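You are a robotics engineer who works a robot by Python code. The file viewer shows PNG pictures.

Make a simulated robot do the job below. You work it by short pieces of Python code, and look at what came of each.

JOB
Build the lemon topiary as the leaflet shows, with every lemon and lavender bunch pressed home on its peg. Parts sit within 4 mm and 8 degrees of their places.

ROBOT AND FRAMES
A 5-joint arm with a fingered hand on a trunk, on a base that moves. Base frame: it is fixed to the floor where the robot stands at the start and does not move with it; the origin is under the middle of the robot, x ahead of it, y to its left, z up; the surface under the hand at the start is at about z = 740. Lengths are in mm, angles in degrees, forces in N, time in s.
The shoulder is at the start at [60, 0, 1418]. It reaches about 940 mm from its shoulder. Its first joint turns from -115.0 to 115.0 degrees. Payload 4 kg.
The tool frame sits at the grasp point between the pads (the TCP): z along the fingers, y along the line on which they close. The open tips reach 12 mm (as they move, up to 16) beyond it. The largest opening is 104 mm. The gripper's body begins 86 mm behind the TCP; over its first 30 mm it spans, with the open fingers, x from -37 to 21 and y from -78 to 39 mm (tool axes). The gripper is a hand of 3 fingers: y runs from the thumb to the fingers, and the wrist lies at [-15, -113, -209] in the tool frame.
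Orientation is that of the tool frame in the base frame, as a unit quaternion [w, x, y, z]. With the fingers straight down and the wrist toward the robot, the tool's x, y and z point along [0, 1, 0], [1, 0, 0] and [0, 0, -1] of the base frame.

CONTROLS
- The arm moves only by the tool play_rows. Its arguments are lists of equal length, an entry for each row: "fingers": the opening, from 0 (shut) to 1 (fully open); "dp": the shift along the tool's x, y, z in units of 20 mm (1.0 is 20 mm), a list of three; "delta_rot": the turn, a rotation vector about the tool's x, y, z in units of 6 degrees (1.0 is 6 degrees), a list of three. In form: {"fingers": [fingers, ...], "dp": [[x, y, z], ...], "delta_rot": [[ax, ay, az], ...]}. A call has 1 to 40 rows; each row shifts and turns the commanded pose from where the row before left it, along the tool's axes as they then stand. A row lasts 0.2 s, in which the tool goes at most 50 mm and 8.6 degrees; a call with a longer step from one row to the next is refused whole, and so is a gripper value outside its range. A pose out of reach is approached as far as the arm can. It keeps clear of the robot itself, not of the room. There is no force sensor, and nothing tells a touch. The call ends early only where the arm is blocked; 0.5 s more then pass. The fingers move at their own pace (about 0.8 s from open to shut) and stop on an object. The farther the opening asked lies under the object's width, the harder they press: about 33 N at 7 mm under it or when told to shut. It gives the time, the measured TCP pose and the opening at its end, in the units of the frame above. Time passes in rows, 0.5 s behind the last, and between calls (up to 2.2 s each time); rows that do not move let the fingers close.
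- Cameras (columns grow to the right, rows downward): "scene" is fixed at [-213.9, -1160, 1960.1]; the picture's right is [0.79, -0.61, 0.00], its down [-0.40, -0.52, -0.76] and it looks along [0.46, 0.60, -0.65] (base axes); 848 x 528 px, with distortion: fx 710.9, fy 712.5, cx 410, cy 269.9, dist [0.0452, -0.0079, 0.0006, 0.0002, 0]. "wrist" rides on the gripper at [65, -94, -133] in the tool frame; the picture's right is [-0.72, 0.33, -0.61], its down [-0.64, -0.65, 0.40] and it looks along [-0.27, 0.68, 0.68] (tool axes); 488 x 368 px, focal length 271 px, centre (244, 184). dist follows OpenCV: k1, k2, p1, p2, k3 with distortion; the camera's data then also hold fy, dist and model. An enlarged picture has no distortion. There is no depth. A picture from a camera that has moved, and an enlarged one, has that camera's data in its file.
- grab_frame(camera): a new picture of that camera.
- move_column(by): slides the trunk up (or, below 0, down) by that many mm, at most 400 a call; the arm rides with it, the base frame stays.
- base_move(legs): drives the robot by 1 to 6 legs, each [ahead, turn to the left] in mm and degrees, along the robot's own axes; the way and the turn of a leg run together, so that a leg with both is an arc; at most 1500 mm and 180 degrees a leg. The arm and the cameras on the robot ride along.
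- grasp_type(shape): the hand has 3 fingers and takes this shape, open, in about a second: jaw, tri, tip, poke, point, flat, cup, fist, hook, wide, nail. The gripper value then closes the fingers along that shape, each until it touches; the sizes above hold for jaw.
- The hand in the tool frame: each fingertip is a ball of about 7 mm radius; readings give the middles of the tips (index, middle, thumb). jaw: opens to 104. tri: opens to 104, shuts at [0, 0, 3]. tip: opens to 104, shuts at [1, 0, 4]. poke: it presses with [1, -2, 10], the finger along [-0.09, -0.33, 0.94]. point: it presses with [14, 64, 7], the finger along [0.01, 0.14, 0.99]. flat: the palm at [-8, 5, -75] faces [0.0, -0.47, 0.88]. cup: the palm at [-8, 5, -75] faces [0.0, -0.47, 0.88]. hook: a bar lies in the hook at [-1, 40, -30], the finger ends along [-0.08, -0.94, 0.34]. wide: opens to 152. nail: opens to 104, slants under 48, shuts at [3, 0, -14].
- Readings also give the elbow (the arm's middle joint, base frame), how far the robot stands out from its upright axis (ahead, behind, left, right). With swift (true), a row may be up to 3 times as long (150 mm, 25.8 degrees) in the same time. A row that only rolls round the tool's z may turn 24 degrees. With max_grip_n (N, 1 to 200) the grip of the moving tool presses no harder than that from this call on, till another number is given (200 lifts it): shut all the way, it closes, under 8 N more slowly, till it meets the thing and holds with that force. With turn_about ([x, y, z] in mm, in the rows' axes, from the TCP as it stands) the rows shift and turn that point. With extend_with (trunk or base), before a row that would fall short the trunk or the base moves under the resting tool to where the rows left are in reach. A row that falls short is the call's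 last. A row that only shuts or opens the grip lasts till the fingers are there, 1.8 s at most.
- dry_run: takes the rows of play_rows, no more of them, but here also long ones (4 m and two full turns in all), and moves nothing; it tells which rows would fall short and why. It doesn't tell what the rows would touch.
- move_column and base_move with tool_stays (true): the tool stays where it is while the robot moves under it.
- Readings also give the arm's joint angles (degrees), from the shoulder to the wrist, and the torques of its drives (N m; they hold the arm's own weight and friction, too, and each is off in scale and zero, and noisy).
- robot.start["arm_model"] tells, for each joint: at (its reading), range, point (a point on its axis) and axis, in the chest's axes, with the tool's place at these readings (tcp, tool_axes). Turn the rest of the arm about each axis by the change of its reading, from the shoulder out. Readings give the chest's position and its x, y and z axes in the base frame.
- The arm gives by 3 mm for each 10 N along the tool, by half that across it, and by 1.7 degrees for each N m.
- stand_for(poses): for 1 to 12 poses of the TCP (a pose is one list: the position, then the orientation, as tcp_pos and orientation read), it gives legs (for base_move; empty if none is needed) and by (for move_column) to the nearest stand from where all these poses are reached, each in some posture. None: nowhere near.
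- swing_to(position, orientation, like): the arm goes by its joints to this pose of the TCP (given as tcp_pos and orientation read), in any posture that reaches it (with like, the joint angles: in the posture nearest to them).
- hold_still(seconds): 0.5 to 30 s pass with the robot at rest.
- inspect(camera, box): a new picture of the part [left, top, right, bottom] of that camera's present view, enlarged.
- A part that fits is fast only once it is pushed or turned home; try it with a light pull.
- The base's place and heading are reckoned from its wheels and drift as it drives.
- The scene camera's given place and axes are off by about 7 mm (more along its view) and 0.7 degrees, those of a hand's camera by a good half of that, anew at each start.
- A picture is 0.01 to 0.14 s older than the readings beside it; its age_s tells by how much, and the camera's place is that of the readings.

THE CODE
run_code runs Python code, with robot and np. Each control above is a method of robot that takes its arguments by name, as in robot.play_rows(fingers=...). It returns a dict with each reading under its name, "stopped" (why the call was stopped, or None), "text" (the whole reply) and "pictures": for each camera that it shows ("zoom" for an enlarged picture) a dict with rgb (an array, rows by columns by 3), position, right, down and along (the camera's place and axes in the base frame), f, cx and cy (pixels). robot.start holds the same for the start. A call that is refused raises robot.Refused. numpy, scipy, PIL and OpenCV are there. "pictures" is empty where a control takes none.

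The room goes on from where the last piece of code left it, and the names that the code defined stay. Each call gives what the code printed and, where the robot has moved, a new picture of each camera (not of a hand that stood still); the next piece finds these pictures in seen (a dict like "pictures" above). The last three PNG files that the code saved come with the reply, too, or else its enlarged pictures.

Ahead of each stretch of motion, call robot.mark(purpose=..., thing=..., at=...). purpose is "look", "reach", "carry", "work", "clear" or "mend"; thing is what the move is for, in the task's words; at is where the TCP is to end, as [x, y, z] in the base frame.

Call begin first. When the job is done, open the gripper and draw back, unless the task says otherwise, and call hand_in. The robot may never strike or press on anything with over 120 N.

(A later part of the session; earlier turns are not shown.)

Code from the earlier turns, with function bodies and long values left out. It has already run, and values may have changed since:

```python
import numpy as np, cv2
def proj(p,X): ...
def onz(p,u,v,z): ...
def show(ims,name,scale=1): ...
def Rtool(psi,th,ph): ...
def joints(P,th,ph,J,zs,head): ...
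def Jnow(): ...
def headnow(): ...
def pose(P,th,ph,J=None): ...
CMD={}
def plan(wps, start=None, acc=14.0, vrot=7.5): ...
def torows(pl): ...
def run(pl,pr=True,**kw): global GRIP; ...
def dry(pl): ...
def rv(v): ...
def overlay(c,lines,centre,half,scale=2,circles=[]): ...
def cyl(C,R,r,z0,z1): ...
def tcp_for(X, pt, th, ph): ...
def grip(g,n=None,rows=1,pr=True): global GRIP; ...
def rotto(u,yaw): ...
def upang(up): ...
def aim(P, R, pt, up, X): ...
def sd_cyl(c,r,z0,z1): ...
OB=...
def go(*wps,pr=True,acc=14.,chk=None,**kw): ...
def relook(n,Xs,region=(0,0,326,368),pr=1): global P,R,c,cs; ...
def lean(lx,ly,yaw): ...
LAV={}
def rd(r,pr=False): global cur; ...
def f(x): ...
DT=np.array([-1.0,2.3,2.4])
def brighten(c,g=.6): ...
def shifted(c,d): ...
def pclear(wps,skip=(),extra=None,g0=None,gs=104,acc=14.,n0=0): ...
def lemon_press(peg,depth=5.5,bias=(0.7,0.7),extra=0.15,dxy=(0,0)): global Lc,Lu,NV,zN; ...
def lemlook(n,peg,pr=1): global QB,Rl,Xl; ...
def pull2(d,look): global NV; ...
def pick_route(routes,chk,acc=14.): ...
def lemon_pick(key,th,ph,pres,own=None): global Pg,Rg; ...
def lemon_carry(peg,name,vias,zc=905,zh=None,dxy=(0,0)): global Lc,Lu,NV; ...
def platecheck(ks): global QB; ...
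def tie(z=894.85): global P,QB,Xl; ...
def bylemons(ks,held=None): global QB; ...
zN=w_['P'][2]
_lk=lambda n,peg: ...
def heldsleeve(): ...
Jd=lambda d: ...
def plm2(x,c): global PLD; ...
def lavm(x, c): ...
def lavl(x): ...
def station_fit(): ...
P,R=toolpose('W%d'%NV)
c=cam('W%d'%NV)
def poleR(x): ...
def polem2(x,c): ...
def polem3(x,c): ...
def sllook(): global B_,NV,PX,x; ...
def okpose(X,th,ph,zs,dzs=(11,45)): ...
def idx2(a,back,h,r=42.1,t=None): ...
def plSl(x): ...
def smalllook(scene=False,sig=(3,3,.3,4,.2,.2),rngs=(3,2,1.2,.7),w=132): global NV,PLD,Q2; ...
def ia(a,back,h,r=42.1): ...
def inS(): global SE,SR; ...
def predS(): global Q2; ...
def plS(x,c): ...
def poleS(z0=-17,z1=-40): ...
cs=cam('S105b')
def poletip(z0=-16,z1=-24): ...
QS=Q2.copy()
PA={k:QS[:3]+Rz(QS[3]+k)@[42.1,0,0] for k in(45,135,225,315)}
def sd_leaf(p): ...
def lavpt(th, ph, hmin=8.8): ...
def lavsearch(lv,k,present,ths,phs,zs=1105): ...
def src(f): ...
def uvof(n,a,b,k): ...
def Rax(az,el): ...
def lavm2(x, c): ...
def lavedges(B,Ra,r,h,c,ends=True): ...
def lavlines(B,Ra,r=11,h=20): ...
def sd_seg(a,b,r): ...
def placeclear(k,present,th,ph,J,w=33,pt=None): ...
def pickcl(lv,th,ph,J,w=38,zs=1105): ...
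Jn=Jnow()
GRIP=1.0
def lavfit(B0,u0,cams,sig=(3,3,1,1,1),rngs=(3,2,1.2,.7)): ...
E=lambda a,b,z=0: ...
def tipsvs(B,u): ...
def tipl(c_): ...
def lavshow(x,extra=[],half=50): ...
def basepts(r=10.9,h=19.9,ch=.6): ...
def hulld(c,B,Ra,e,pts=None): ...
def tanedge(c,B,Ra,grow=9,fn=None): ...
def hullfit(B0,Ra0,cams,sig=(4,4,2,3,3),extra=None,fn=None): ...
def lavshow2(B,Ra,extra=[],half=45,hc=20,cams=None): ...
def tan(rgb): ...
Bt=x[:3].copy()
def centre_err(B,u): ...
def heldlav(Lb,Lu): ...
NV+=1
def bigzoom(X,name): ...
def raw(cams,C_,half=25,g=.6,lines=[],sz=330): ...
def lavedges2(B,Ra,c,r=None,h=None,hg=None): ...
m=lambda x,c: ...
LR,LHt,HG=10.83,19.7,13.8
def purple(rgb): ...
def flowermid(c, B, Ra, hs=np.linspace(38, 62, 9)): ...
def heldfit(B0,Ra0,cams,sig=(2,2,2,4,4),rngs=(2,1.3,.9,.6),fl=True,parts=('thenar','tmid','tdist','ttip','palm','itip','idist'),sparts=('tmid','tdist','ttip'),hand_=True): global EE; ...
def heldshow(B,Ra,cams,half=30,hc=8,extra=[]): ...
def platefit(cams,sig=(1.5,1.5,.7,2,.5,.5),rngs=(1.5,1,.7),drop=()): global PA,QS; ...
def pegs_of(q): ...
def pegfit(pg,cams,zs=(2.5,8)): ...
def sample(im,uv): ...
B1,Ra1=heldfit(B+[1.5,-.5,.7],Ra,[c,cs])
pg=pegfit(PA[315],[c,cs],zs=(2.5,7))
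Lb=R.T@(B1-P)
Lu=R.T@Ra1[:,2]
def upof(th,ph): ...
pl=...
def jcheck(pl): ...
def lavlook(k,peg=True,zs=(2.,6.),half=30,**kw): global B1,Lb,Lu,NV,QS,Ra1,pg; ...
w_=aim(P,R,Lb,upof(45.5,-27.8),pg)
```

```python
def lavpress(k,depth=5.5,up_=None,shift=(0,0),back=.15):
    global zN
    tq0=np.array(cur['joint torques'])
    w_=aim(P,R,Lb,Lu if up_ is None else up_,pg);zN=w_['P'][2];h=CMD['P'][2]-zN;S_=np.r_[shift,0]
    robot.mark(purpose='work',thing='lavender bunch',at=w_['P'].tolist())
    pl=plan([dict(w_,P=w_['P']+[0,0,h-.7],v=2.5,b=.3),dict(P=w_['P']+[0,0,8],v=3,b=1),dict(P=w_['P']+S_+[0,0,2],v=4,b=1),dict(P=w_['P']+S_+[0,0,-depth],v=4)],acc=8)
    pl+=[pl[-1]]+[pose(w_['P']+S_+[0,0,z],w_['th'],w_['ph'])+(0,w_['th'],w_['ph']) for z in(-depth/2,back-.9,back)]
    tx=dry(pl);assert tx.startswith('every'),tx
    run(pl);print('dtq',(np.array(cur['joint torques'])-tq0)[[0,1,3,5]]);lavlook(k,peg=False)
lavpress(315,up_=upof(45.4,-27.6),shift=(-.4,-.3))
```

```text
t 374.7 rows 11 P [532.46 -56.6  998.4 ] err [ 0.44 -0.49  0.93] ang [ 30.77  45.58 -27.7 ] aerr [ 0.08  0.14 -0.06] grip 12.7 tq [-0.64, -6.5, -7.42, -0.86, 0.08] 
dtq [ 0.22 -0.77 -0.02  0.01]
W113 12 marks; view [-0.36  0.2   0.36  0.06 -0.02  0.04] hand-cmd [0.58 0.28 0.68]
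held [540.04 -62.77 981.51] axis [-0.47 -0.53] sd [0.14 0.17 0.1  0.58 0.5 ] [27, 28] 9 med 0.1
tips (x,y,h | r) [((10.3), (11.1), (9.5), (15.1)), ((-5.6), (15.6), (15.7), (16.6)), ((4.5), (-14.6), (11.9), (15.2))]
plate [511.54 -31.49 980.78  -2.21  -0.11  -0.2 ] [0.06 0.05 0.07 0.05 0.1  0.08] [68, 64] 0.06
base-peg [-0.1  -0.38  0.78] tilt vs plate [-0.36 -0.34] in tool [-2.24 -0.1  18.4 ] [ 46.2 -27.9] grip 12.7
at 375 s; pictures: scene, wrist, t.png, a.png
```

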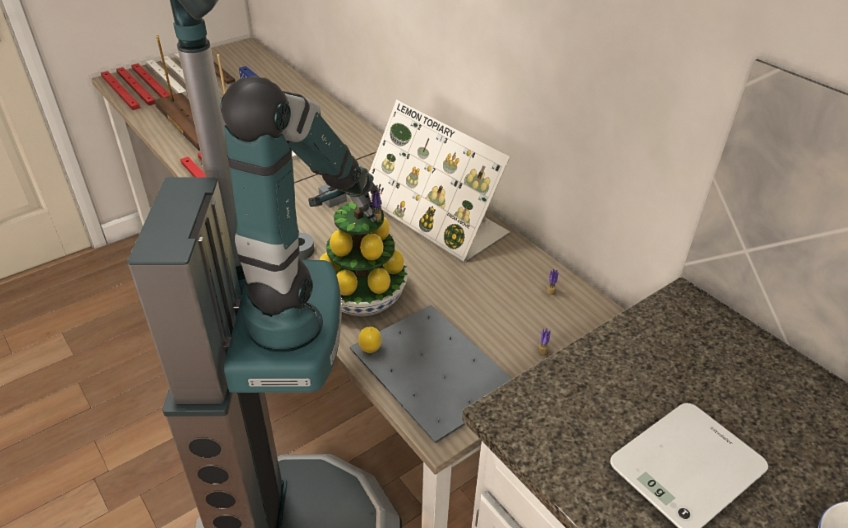

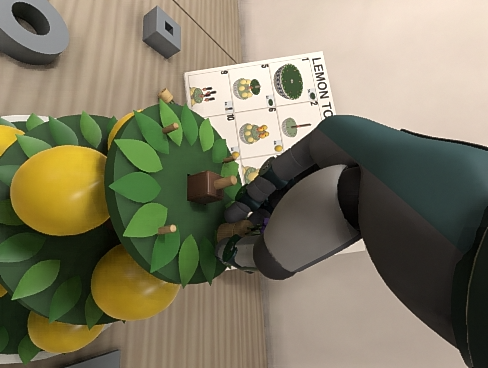

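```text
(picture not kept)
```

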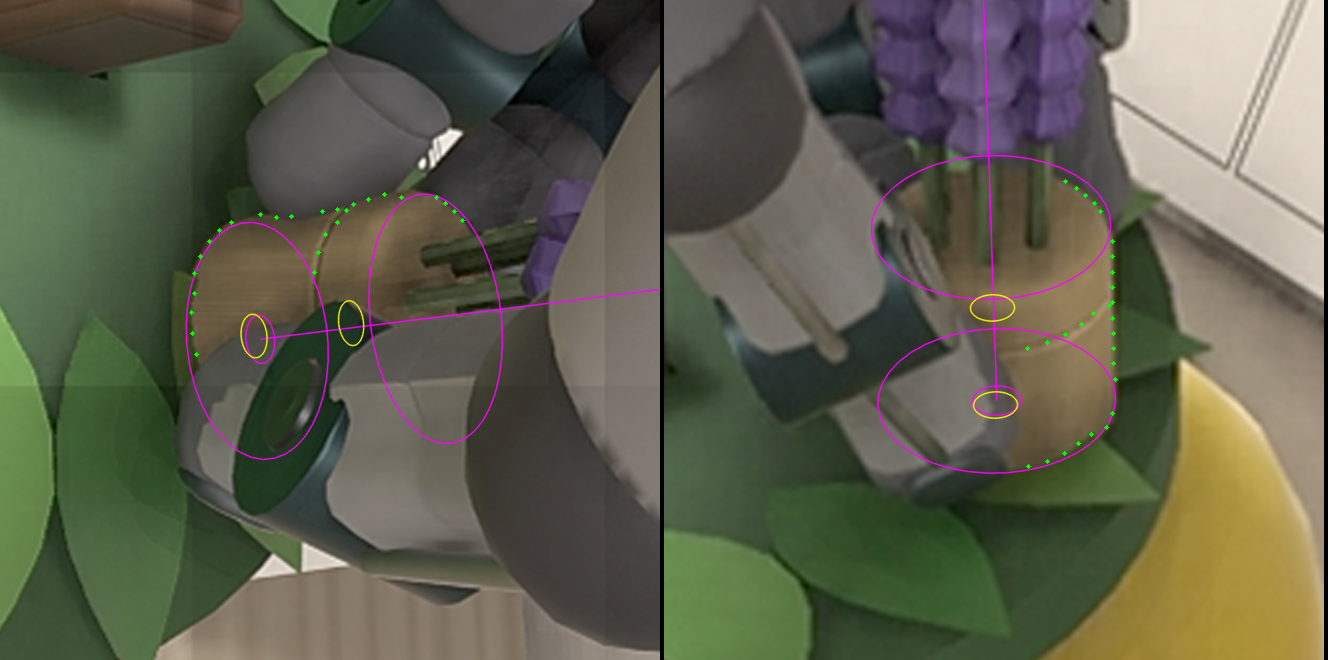

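```python
def lavpull(k,d=2.4):
    q0=QS.copy();b0=B1.copy();g0=pegs_of(q0)[k]
    robot.mark(purpose='work',thing='lavender bunch',at=(CMD['P']+[0,0,d]).tolist())
    run([pose(CMD['P']+[0,0,d*f_],CMD['th'],CMD['ph'])+(GRIP,CMD['th'],CMD['ph']) for f_ in(.5,1)])
    global NV
    NV+=1;_look2(k);print('bunch moved',B1-b0,'peg foot moved',pegs_of(QS)[k]-g0,'plate',QS-q0)
def _look2(k):
    global B1,Ra1,Lb,Lu,pg,QS
    relook(NV,PA[k]+[0,0,25],region=(0,0,488,368))
    B1,Ra1=heldfit(P+R@Lb,rotto(R@Lu,0),[c,cs]);Lb=R.T@(B1-P);Lu=R.T@Ra1[:,2]
    QS=platefit([c,cs],sig=(1.5,1.5,1.5,2,2,2),rngs=(2.2,1.5,1,.7));pg=pegs_of(QS)[k];Rr=lean(QS[4],QS[5],0)
    print('base-peg',Rr.T@(B1-pg),'tilt vs plate',np.degrees((Rr.T@Ra1[:,2])[:2]),'in tool',Lb,'grip',cur['grip_width'])
    heldshow(B1,Ra1,[c,cs],half=60,extra=[(l,(255,255,0)) for l in plSl(QS)])
QS=platefit([c,cs],sig=(1.5,1.5,1.5,2,2,2))
lavpull(315)
```

```text
plate [511.54 -31.49 980.79  -2.21  -0.1   -0.2 ] [0.06 0.05 0.07 0.05 0.1  0.08] [68, 64] 0.07
t 375.5 rows 2 P [ 531.89  -57.53 1000.11] err [-0.13 -1.41  0.25] ang [ 30.79  45.52 -27.82] aerr [ 0.09  0.08 -0.17] grip 13.3 tq [-0.74, -6.94, -7.74, -0.96, 0.05] 
W114 13 marks; view [-0.45 -0.03  0.31  0.07  0.    0.02] hand-cmd [ 0.32 -0.37  0.96]
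held [539.87 -63.28 984.03] axis [-1.94  0.64] sd [0.14 0.17 0.11 0.59 0.49] [27, 29] 9 med 0.11
plate [511.69 -31.89 982.01  -3.04  -1.5    1.43] [0.06 0.05 0.07 0.06 0.1  0.07] [70, 65] 0.09
base-peg [ 0.07 -0.12  0.51] tilt vs plate [-0.45 -0.79] in tool [-2.5   0.03 18.67] grip 13.3
bunch moved [-0.17 -0.51  2.52] peg foot moved [-0.32 -0.79  2.79] plate [ 0.15 -0.4   1.22 -0.83 -1.4   1.63]
at 375 s; pictures: scene, wrist, t.png, a.png
```

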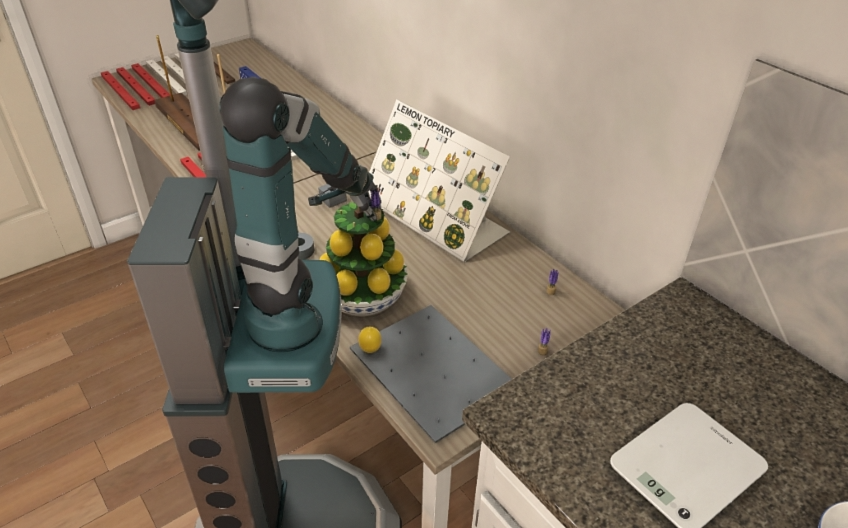

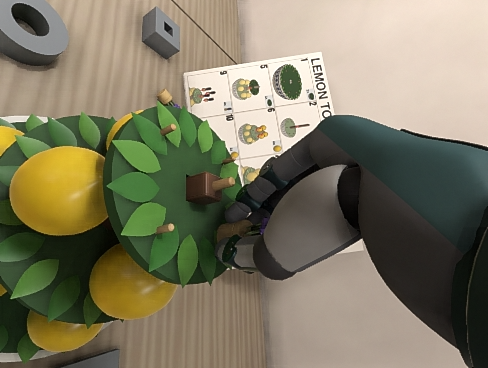

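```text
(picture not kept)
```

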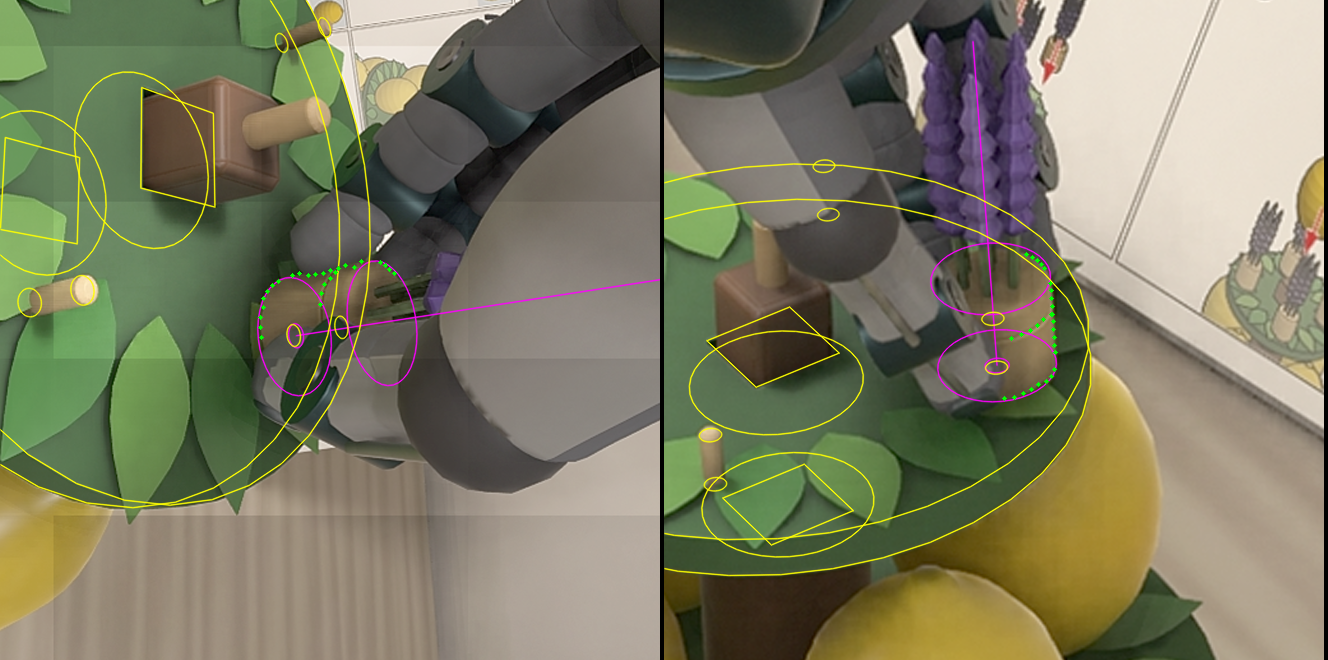

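```python
vI,vM,vT=np.array([6.2,11,3.]),np.array([-10.7,12,3.7]),np.array([-.7,-16.5,3.])
def lavpt(th,ph,hmin=9.5):
    up=upof(th,ph);m=(vI+vM)/2*np.array([1,0,1])+[0,-1.6,0];hs=np.array([(v-m)@up for v in(vI,vM,vT)]);h0=max(hmin-min(hs[0],hs[1]),hmin+1.5-hs[2])
    return m-up*h0,hs+h0,up
for th in(44,47,50,53,56,59):
    print(th,[(ph,lavpt(th,ph)[1].round().astype(int).tolist(),placeclear(45,[315],th,ph,Jn,w=31)[0][:1]) for ph in(15,20,25,30,35,40,45)])
```

```text
44 [(15, [16, 12, 11], (0.5,)), (20, [16, 11, 11], (1.2,)), (25, [16, 10, 11], (1.9,)), (30, [16, 10, 11], (2.9,)), (35, [17, 10, 13], (1.5,)), (40, [18, 10, 14], (-2.0,)), (45, [19, 10, 16], (-5.2,))]
47 [(15, [15, 11, 11], (1.3,)), (20, [15, 10, 11], (2.4,)), (25, [15, 10, 12], (3.4,)), (30, [16, 10, 13], (4.7,)), (35, [17, 10, 14], (4.6,)), (40, [18, 10, 15], (0.9,)), (45, [18, 10, 17], (-2.5,))]
50 [(15, [13, 10, 11], (1.9,)), (20, [14, 10, 12], (3.2,)), (25, [15, 10, 13], (4.6,)), (30, [16, 10, 14], (6.0,)), (35, [16, 10, 15], (7.5,)), (40, [17, 10, 16], (3.9,)), (45, [18, 10, 17], (0.3,))]
53 [(15, [13, 10, 12], (2.7,)), (20, [14, 10, 13], (4.1,)), (25, [15, 10, 14], (5.6,)), (30, [15, 10, 15], (7.1,)), (35, [16, 10, 16], (8.7,)), (40, [17, 10, 17], (7.1,)), (45, [17, 10, 18], (3.3,))]
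56 [(15, [13, 10, 14], (3.9,)), (20, [13, 10, 14], (5.4,)), (25, [14, 10, 15], (6.9,)), (30, [15, 10, 16], (8.5,)), (35, [16, 10, 17], (10.0,)), (40, [16, 10, 18], (9.9,)), (45, [17, 10, 19], (6.3,))]
59 [(15, [13, 10, 15], (5.4,)), (20, [13, 10, 16], (6.9,)), (25, [14, 10, 16], (8.4,)), (30, [15, 10, 17], (10.0,)), (35, [15, 10, 18], (11.5,)), (40, [16, 10, 19], (12.3,)), (45, [17, 10, 20], (9.2,))]
at 375 s; pictures: none, as the robot has not moved
```

```python
def lavrelease(k,dz=-2.9,g=.31,dxy=(0,0)):
    robot.mark(purpose='clear',thing='lavender bunch',at=(CMD['P']+[dxy[0],dxy[1],dz]).tolist())
    Pn=CMD['P']+[dxy[0],dxy[1],dz];t,f=CMD['th'],CMD['ph']
    run([pose((CMD['P']+Pn)/2,t,f)+(GRIP,t,f),pose(Pn,t,f)+(GRIP,t,f),pose(Pn,t,f)+(g,t,f),pose(Pn,t,f)+(g,t,f)])
    OB['A%d'%k]=sd_cyl(PA[k][:2],11,981,1054)
lavrelease(315);print(cur['fingertips'])
NV+=1;relook(NV,PA[315]+[0,0,25],region=(0,0,488,368));QS[2]=980.8;QS[4:]=0
QS=platefit([c,cs],sig=(1.5,1.5,1.5,2,2,2),rngs=(2.2,1.5,1,.7));PA=pegs_of(QS);B1,Ra1=heldfit(PA[315],np.eye(3),[c,cs]);print(B1-PA[315]);tipsvs(B1,Ra1[:,2])
heldshow(B1,Ra1,[c,cs],half=60,extra=[(l,(255,255,0)) for l in plSl(QS)])
OB['A315']=sd_cyl(PA[315][:2],11,981,1054)
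th,ph=54,30;pt,hs,up=lavpt(th,ph);Pk,Rk=tcp_for(LAV['lv2'],pt+DT,th,ph)
wps=[dict(d=[0,0,40],th=48,b=10,v=16),dict(d=[5,-8,36],th=54,b=25,v=25),dict(P=[660,-150,1085],b=80,g=.38),dict(P=Pk+[-20,10,150],th=th,ph=ph,b=70),dict(P=Pk+[0,0,80],v=25)]
print(pclear(wps));pl=plan(wps);print(len(pl),jcheck(pl),dry(pl))
```

```text
t 377.5 rows 4 P [532.87 -56.29 996.75] err [ 0.85 -0.18 -0.22] ang [ 30.87  45.53 -27.61] aerr [0.16 0.09 0.04] grip 33.4 tq [-0.95, -6.47, -7.24, -0.73, 0.1] 
[[6.4, 22.4, 3.7], [-11.6, 23.4, 3.6], [0.2, -24.0, 3.9]]
W115 13 marks; view [-0.28 -0.07  0.84  0.05 -0.09  0.03] hand-cmd [0.83 0.11 1.14]
plate [512.41 -32.54 980.58  -2.17  -0.03  -0.12] [0.05 0.04 0.06 0.05 0.08 0.08] [73, 62] 0.06
held [541.33 -63.3  980.65] axis [ 0.07 -0.13] sd [0.11 0.1  0.09 0.35 0.38] [33, 34] 9 med 0.09
[0.3  0.11 0.12]
tips (x,y,h | r) [((12.6), (23.6), (11.6), (26.8)), ((-4.4), (24.2), (17.6), (24.6)), ((6.7), (-22.8), (10.3), (23.7))]
[(3.8, 'A315', 'itip', 16, 170), (5.7, 'smallplate', 'ttip', 0, 170), (16.5, 'lv2', 'mtip', 169, 170), (19.9, 'pole', 'itip', 0, 170), (24.9, 'polepeg', 'itip', 4, 170)]
21 (True, array([-67., -11.,  76.,  -3., -28., 276.]), array([-30.,  58., 146.,  22.,  30., 595.])) every row is in reach
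at 378 s; pictures: scene, wrist, t.png, a.png
```

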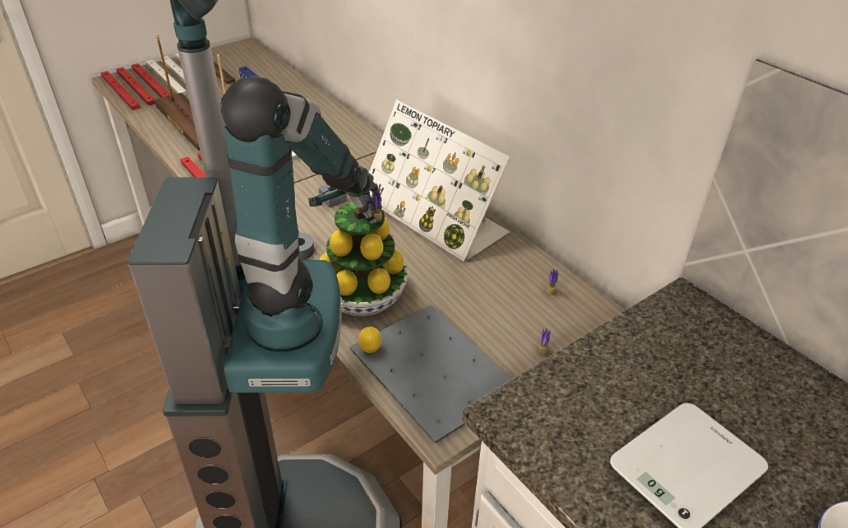

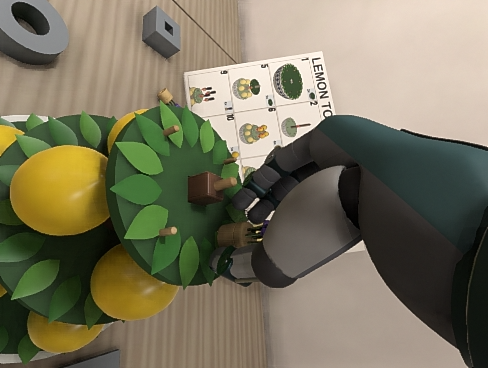

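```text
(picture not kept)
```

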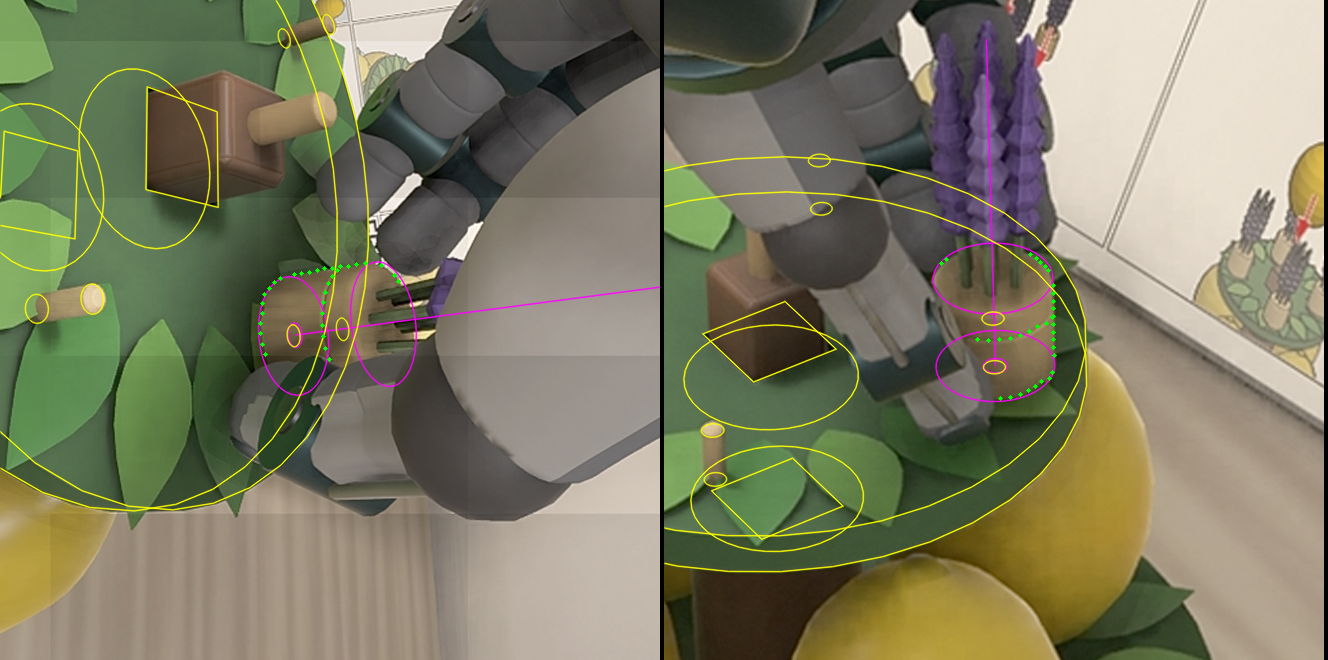

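```python
wps=[dict(d=[1,-1,40],th=48,b=10,v=16,g=.38),dict(d=[5,-6,38],th=54,b=22,v=25),dict(P=[660,-150,1085],b=80),dict(P=Pk+[-20,10,150],th=th,ph=ph,b=70),dict(P=Pk+[0,0,80],v=25)]
print(pclear(wps));robot.mark(purpose='reach',thing='lavender bunch',at=Pk.tolist());go(*wps)
def standlook(lv,w=None,first=True):
    global NV,Bt,B1,Ra1
    NV+=1;relook(NV,LAV[lv]+[0,0,35],region=(0,0,488,368))
    B_=hullfit(LAV[lv],np.eye(3),[c,cs],sig=(4,4,1,.1,.1))[0] if first else LAV[lv]
    Bt,Ra1=heldfit(B_,np.eye(3),[c,cs],sig=(1.5,1.5,1,.1,.1),rngs=(1.5,1,.7),parts=('thenar','tmid','tdist','ttip','palm'));LAV[lv]=Bt.copy();tipsvs(Bt,np.array([0,0,1.]));heldshow(Bt,Ra1,[c,cs],half=45,hc=20)
standlook('lv2')
```

```text
[(5.6, 'smallplate', 'ttip', 0, 170), (8.0, 'A315', 'ttip', 0, 170), (16.5, 'lv2', 'mtip', 169, 170), (21.8, 'pole', 'itip', 0, 170), (26.9, 'polepeg', 'itip', 0, 170)]
t 382.4 rows 22 P [ 900.   -307.37  836.37] err [-1.77  0.54 -1.11] ang [-6.75 54.01 30.15] aerr [0.02 0.01 0.15] grip 39.8 tq [-0.64, -22.78, -7.72, -0.76, 0.03] 
W116 0 marks; view None hand-cmd [-1.72  0.53 -1.3 ]
hull [ 897.08 -314.73  738.07] axis [ 0.02 -0.02] sd [0.1  0.09 0.27 0.1  0.1 ] on edge [68, 8] out [np.float64(0.5), np.float64(1.5)]
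held [ 897.7  -315.27  739.65] axis [0.01 0.01] sd [0.07 0.05 0.08 0.1  0.1 ] [33, 55] 9 med 0.11
tips (x,y,h | r) [((10.5), (27.5), (89.5), (29.4)), ((-5.1), (27.1), (84.0), (27.6)), ((4.8), (-26.5), (93.6), (26.9))]
at 382 s; pictures: scene, wrist, t.png, a.png
```

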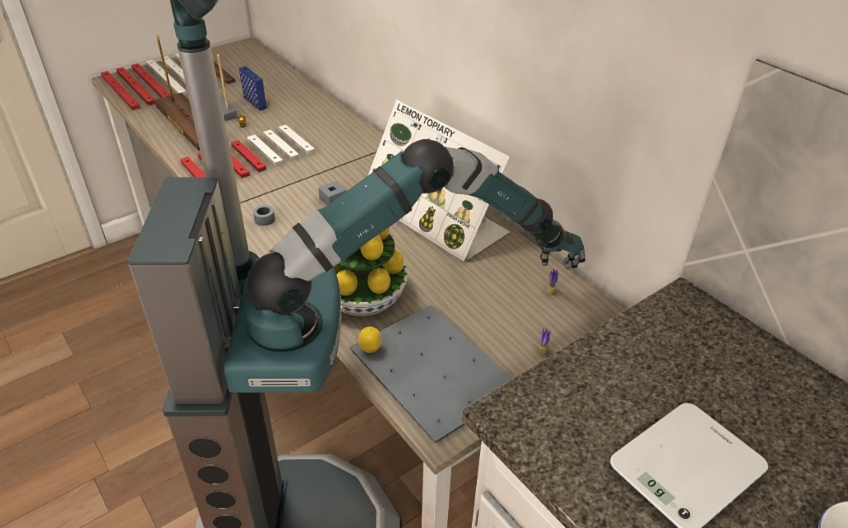

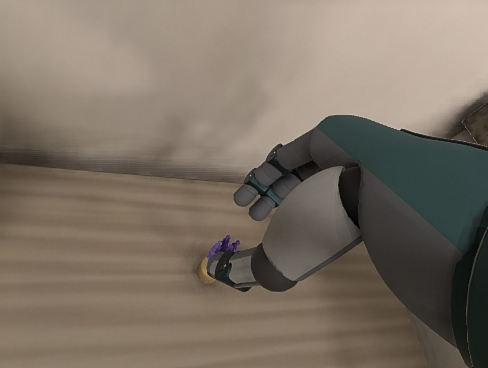

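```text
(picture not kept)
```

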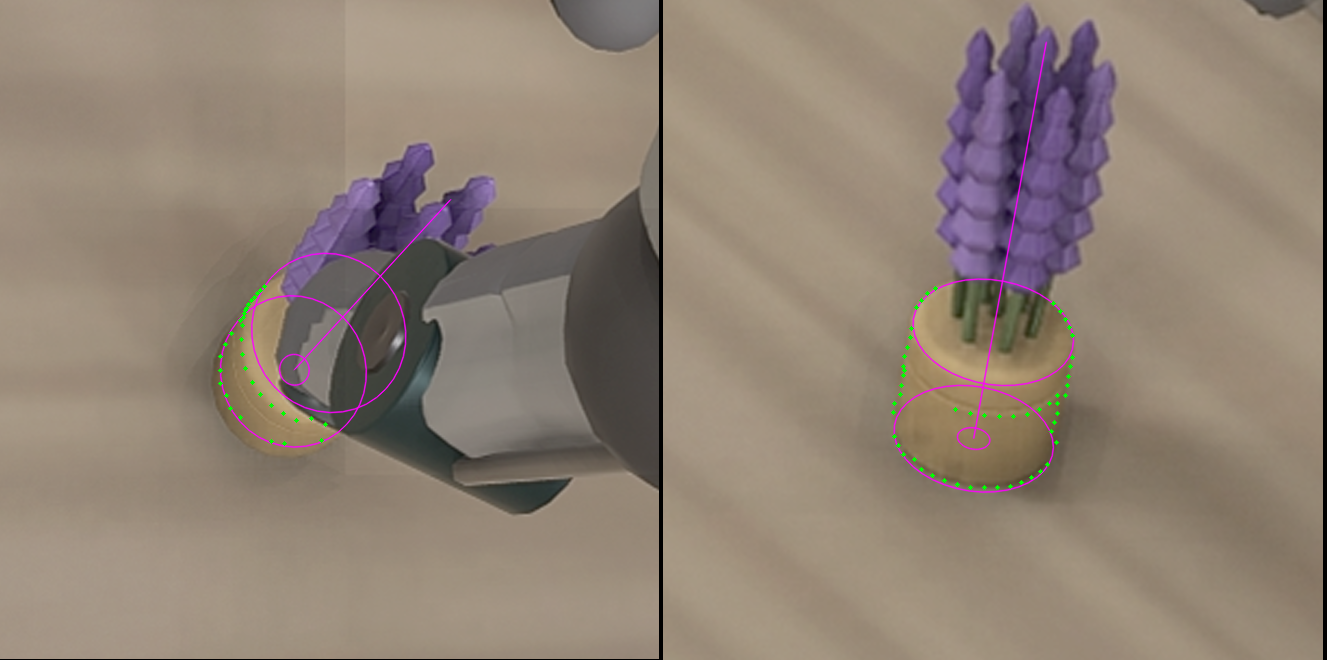

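```python
LAV['lv2']=np.array([897.0,-314.9,738.6]);OB['lv2']=sd_cyl(LAV['lv2'][:2],11,738,811)
w_=aim(P,R,pt+DT,up,LAV['lv2']);w_['P']=w_['P']+[-1.0,0.3,-.6]
wps=[dict(w_,P=w_['P']+[0,0,62],b=12,v=20),dict(w_,v=18,g=.34)];print(pclear(wps,skip=['table']))
robot.mark(purpose='reach',thing='lavender bunch',at=w_['P'].tolist());go(*wps);standlook('lv2');print(centre_err(Bt,np.array([0,0,1.])))
```

```text
[(3.6, 'lv2', 'ttip', 5, 20), (37.0, 'tray', 'arm', 0, 20), (71.8, 'wall', 'imid', 0, 20), (111.3, 'lv3', 'wrist', 19, 20), (148.7, 'leaflet', 'cam', 19, 20)]
t 384.0 rows 6 P [ 898.2  -311.21  758.99] err [-1.4  -1.48 -0.2 ] ang [-6.97 54.08 29.97] aerr [-0.04  0.15  0.12] grip 36.8 tq [-0.68, -24.09, -7.21, -0.77, 0.02] 
W117 0 marks; view None hand-cmd [-0.85 -1.08 -0.65]
hull [ 897.54 -315.26  739.84] axis [-0. -0.] sd [0.1  0.08 0.14 0.1  0.1 ] on edge [30, 80] out [np.float64(0.8), np.float64(0.3)]
held [ 897.42 -315.29  740.89] axis [ 0.02 -0.07] sd [0.07 0.07 0.08 0.19 0.1 ] [23, 57] 4 med 0.13
tips (x,y,h | r) [((7.0), (27.0), (10.7), (27.9)), ((-9.6), (26.8), (6.4), (28.4)), ((1.6), (-23.9), (14.2), (24.0))]
(array([-1.64,  2.1 , -0.  ]), array([10.68,  6.43, 14.2 ]))
at 384 s; pictures: scene, wrist, t.png, a.png
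```

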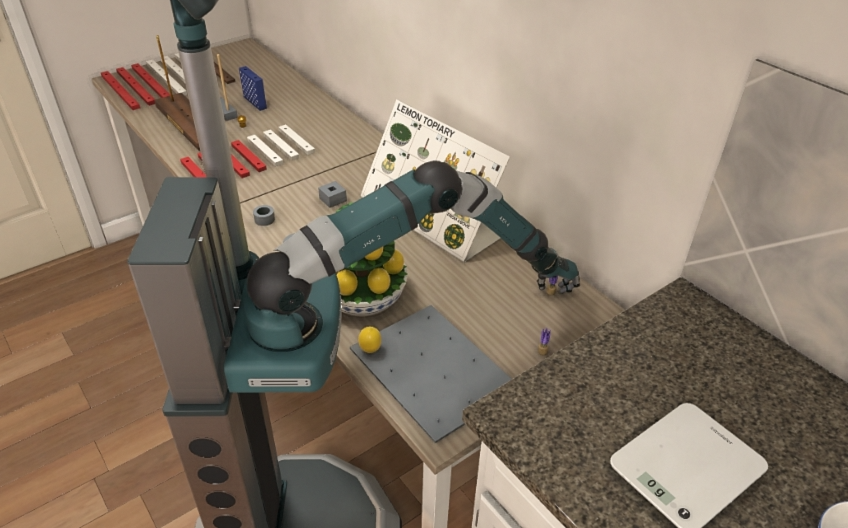

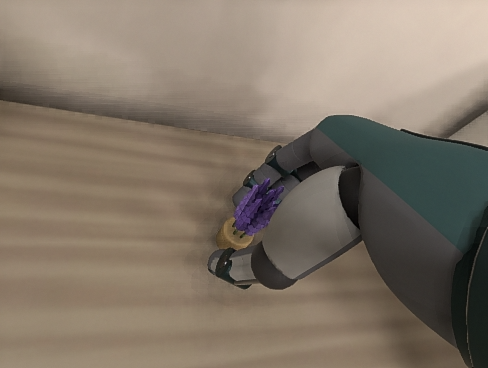

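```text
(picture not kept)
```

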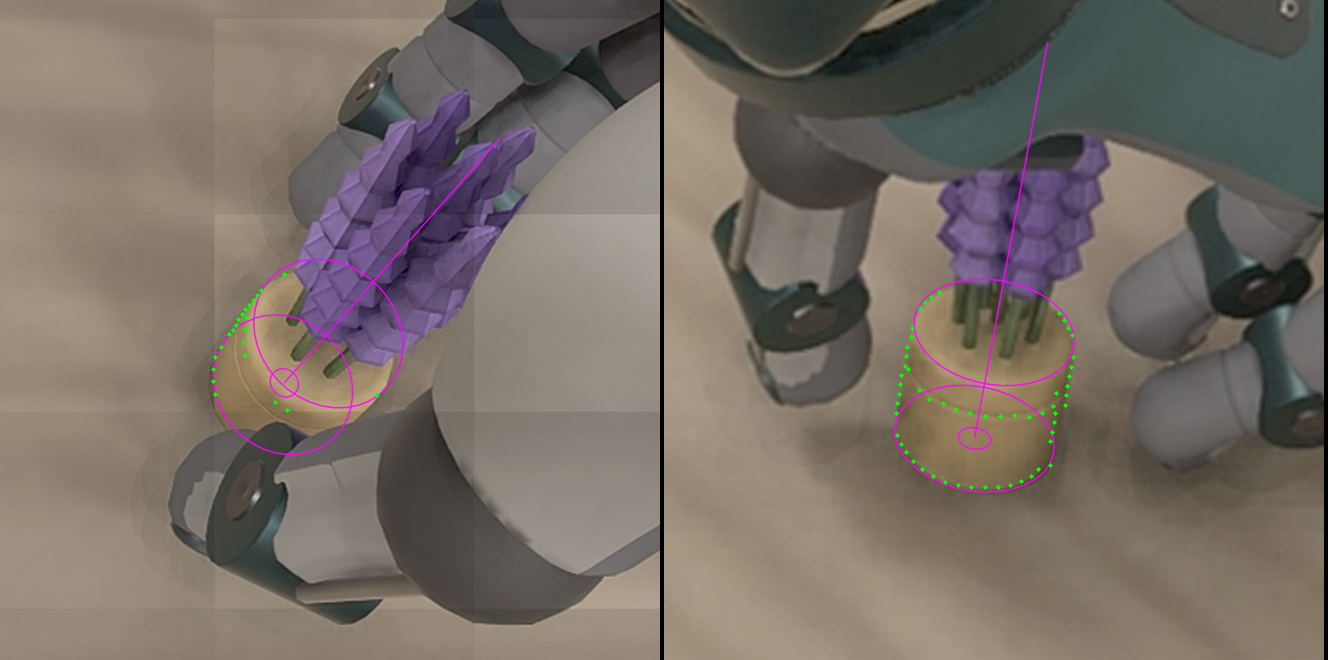

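```python
show([overlay(brighten(cs,.7),tipl(cs)+cyl(Bt,np.eye(3),LR,0,LHt),Bt+[0,0,10],125,4)],'a.png')
print(onz(cs,*proj(cs,Bt),738.3),cur['tcp_pos'],P)
```

```text
[ 899.73 -313.5   738.3 ] [899.3, -310.4, 758.1] [ 897.44 -314.9   758.55]
at 384 s; pictures: a.png
```

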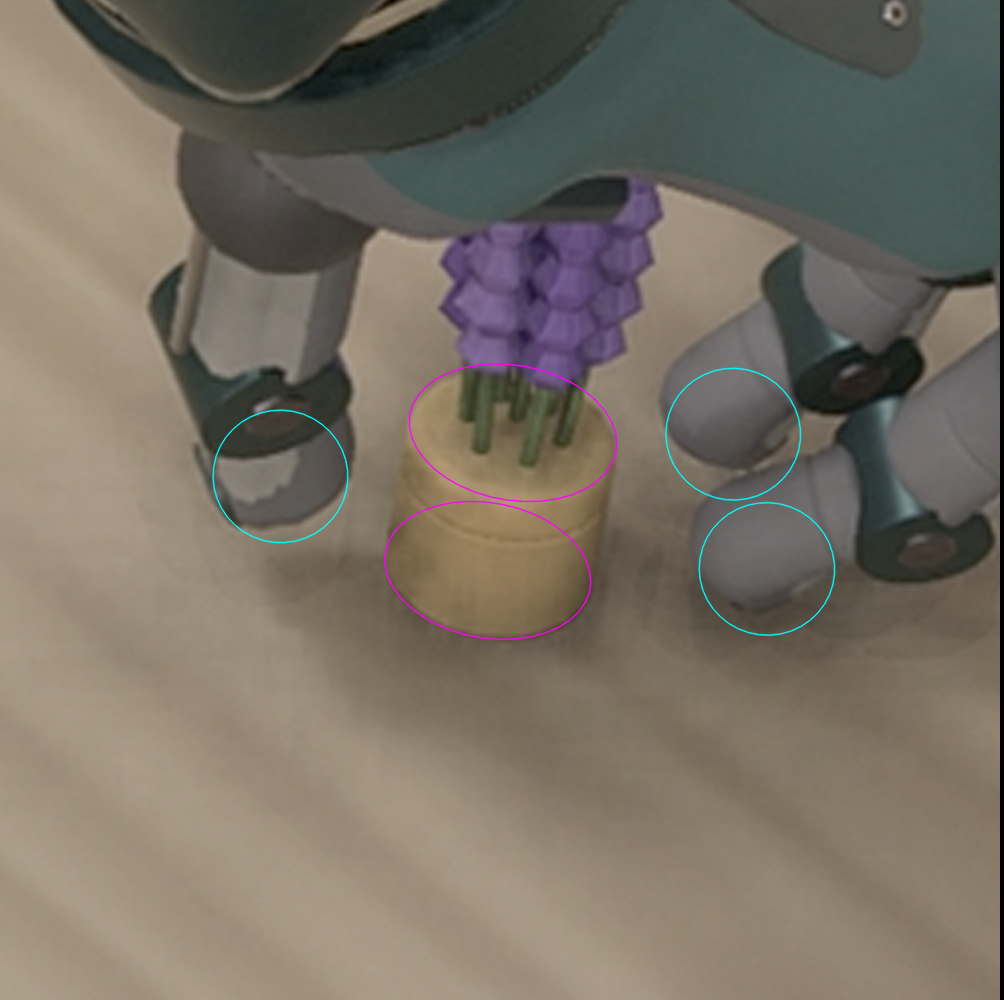

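```python
run([pose(CMD['P']+[0,0,-.6],CMD['th'],CMD['ph'])+(0,CMD['th'],CMD['ph'])],pr=False,max_grip_n=11);grip(0,11,rows=2)
def tipcentre(u):
    tp=np.array(cur['fingertips'])+DT;a=np.cross(u,[0,1,0]);a/=np.linalg.norm(a);b=np.cross(u,a);q=np.c_[tp@a,tp@b]
    A=2*(q[1:]-q[0]);m=np.linalg.solve(A,(q[1:]**2).sum(1)-(q[0]**2).sum());return m[0]*a+m[1]*b,np.linalg.norm(q[0]-m)
NV+=1;relook(NV,LAV['lv2']+[0,0,30],region=(0,0,488,368));dH=np.array([2.3,1.8,1.]);P=P+dH;c=shifted(c,dH)
B1,Ra1=heldfit(np.array([899.7,-313.5,738.3]),np.eye(3),[c,cs],sig=(2,2,1,3,3),parts=('thenar','tmid','tdist','ttip','palm'),sparts=('mtip','mdist'));tipsvs(B1,Ra1[:,2]);Lb=R.T@(B1-P);Lu=R.T@Ra1[:,2];print(Lb,upang(Lu),tipcentre(Lu))
heldshow(B1,Ra1,[c,cs],half=40,hc=15,extra=tipl(cs))
```

```text
t 386.8 grip 15.8 [[6.0, 13.8, 3.4], [-10.4, 11.9, 4.6], [1.0, -16.8, 2.2]] None
W118 0 marks; view None hand-cmd [-0.9  -0.75  0.15]
held [ 899.98 -312.45  738.8 ] axis [ 1.14 -1.49] sd [0.1  0.09 0.08 0.48 0.51] [21, 35] 4 med 0.06
tips (x,y,h | r) [((6.3), (15.1), (16.0), (16.4)), ((-9.1), (13.0), (10.3), (15.8)), ((1.1), (-15.4), (17.3), (15.5))]
[-5.73  1.78 20.07] (np.float64(52.70679768176522), np.float64(27.74776922680272)) (array([0.67, 1.12, 0.14]), np.float64(15.83428456021166))
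at 387 s; pictures: scene, wrist, t.png, a.png
```

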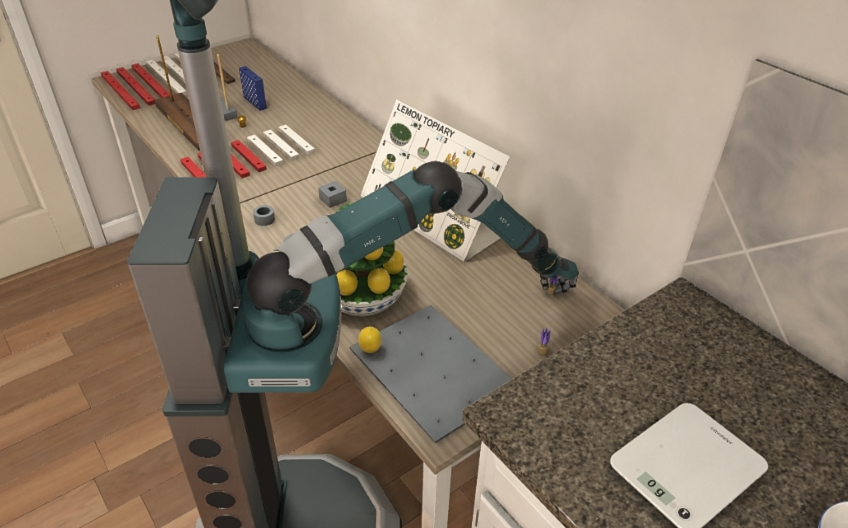

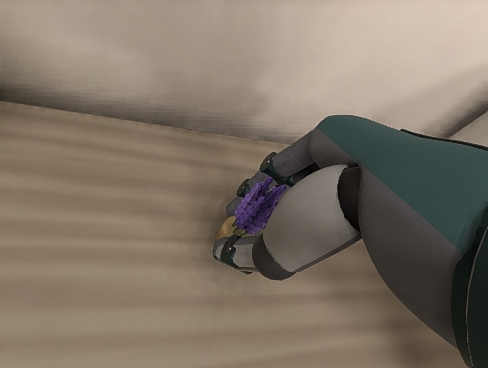

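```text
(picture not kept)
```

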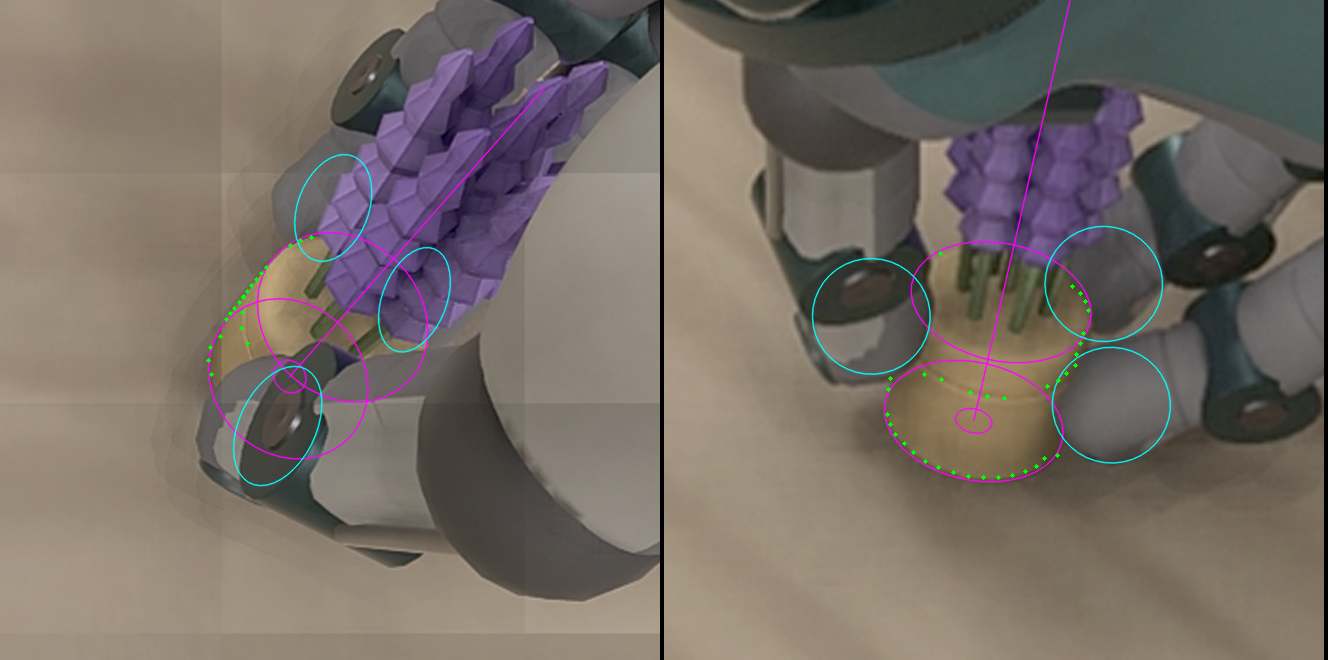

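```python
del OB['lv2']
thc,phc=53.,28.5
Ph,Rh=tcp_for(PA[45]+[0,0,11+7],Lb,thc,phc)
wps=[dict(d=[-10,3,60],b=45,v=28),dict(P=[720,-120,1060],b=90,th=thc,ph=phc),dict(P=Ph+[45,10,75],b=45),dict(P=Ph+[0,0,30],b=20,v=25),dict(P=Ph,v=14)]
cl=pclear(wps,skip=['table'],extra=heldlav(Lb,Lu),g0=.15);print(cl);pl=plan(wps);print(len(pl),jcheck(pl),dry(pl))
assert cl[0][0]>7 and dry(pl).startswith('every')
robot.mark(purpose='carry',thing='lavender bunch',at=Ph.tolist());run(pl);print(cur['fingertips'])
NV+=1;relook(NV,PA[45]+[0,0,25],region=(0,0,488,368));B=P+R@Lb;Ra=rotto(R@Lu,0)
show(raw([c,cs],B+[0,0,10],45,lines=cyl(B,Ra,LR,0,LHt)+[(l,(255,255,0)) for l in cyl(PA[45],np.eye(3),2,0,11)]),'a.png')
```

```text
[(13.5, 'smallplate', 'held', 168, 169), (18.9, 'polepeg', 'tdist', 168, 169), (21.0, 'pole', 'held', 168, 169), (25.3, 'A315', 'tmid', 168, 169), (37.0, 'tray', 'arm', 0, 169)]
21 (True, array([-68.,  -4.,  73.,   5.,  28., 330.]), array([-30.,  65., 136.,  21.,  30., 603.])) every row is in reach
t 391.4 rows 21 P [ 542.84   -0.75 1018.29] err [-0.02  0.84 -1.29] ang [32.15 53.03 28.96] aerr [0.36 0.03 0.46] grip 13.5 tq [-1.2, -8.43, -7.65, -0.75, 0.07] 
[[6.0, 13.8, 3.4], [-10.4, 11.9, 4.6], [1.0, -16.8, 2.2]]
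W119 22 marks; view [ 0.49 -0.22  0.77 -0.04 -0.12 -0.03] hand-cmd [ 0.86 -0.42  0.27]
at 391 s; pictures: scene, wrist, t.png, a.png
```

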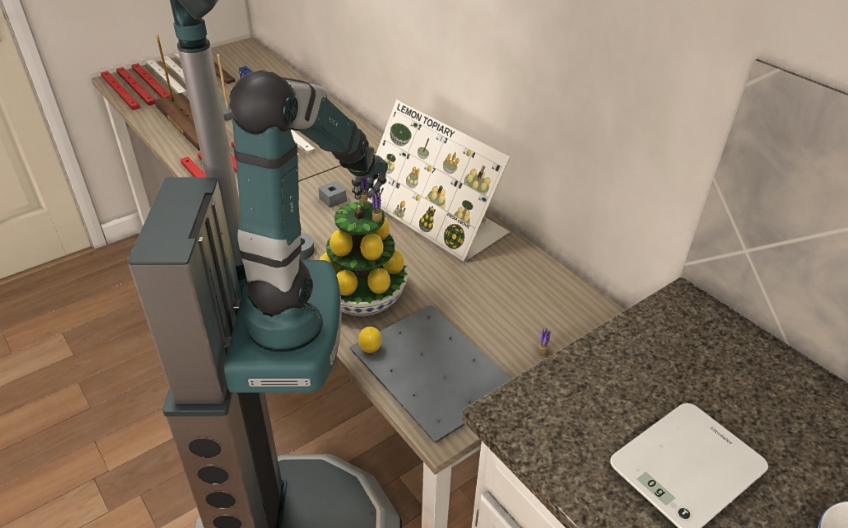

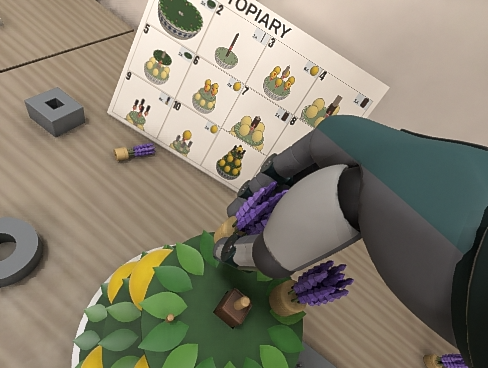

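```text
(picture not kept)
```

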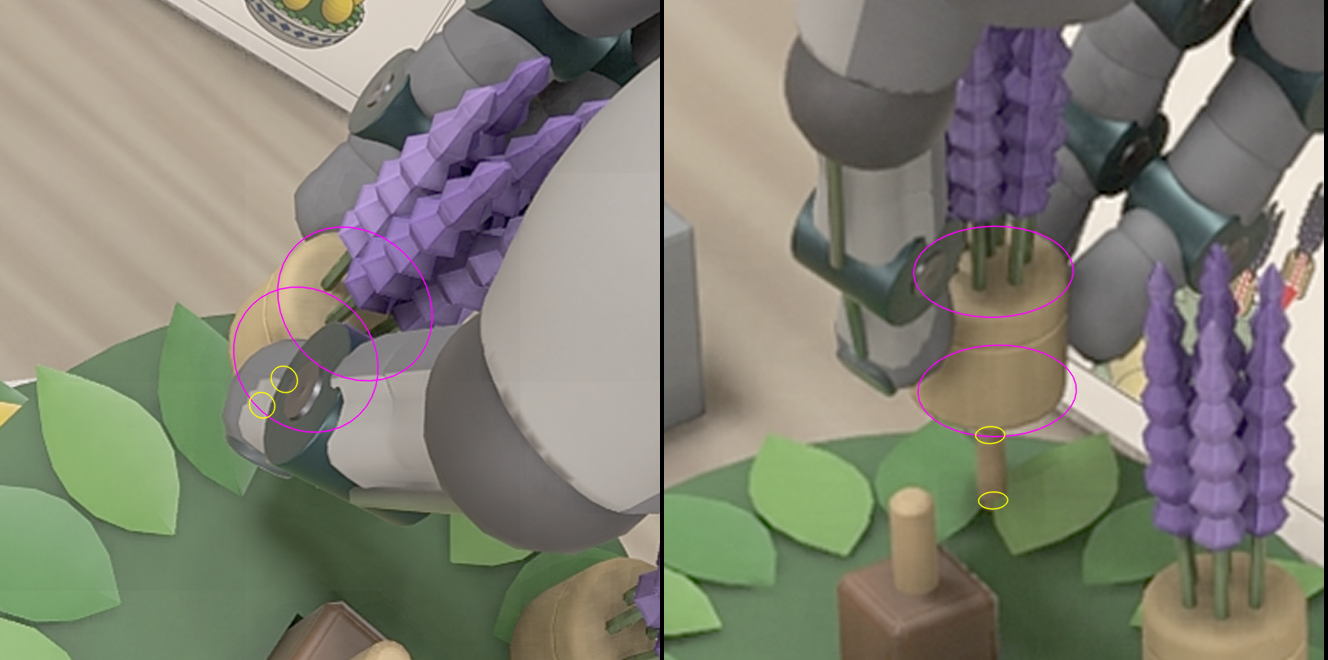

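```python
B1,Ra1=heldfit(B+[-1.2,.8,.3],rv(np.cross([0,0,1],[1.5,-2.5,0]))@Ra,[c,cs],parts=('thenar','tmid','tdist','ttip','palm'),sparts=('tdist','ttip'));tipsvs(B1,Ra1[:,2]);Lb=R.T@(B1-P);Lu=R.T@Ra1[:,2]
QS=platefit([c,cs]);PA=pegs_of(QS);print(PA[45]);pg=pegfit(PA[45],[cs],zs=(2.5,8));print(Lb,upang(Lu),B1-PA[45])
heldshow(B1,Ra1,[c,cs],half=48,hc=25,extra=[(l,(255,255,0)) for l in cyl(PA[45],np.eye(3),2,0,11)])
show([overlay(c,plSl(QS),QS[:3],330,1.4)],'b.png')
```

```text
held [543.36  -3.39 999.53] axis [ 1.38 -4.46] sd [0.17 0.08 0.12 0.51 0.93] [17, 33] 2 med 0.1
tips (x,y,h | r) [((6.2), (15.9), (15.0), (17.1)), ((-9.6), (13.8), (10.5), (16.8)), ((1.1), (-14.6), (16.6), (14.7))]
plate [511.9  -33.36 981.22  -2.1    0.1    0.  ] [0.05 0.05 0.06 0.07 0.09 0.07] [35, 79] 0.08
[542.74  -4.7  981.16]
peg [542.71  -4.72] [1.08 1.68] [12] 0.04
[-4.4   0.9  19.88] (np.float64(53.897162340799795), np.float64(21.038780026142067)) [ 0.62  1.31 18.37]
at 391 s; pictures: a.png, b.png
```

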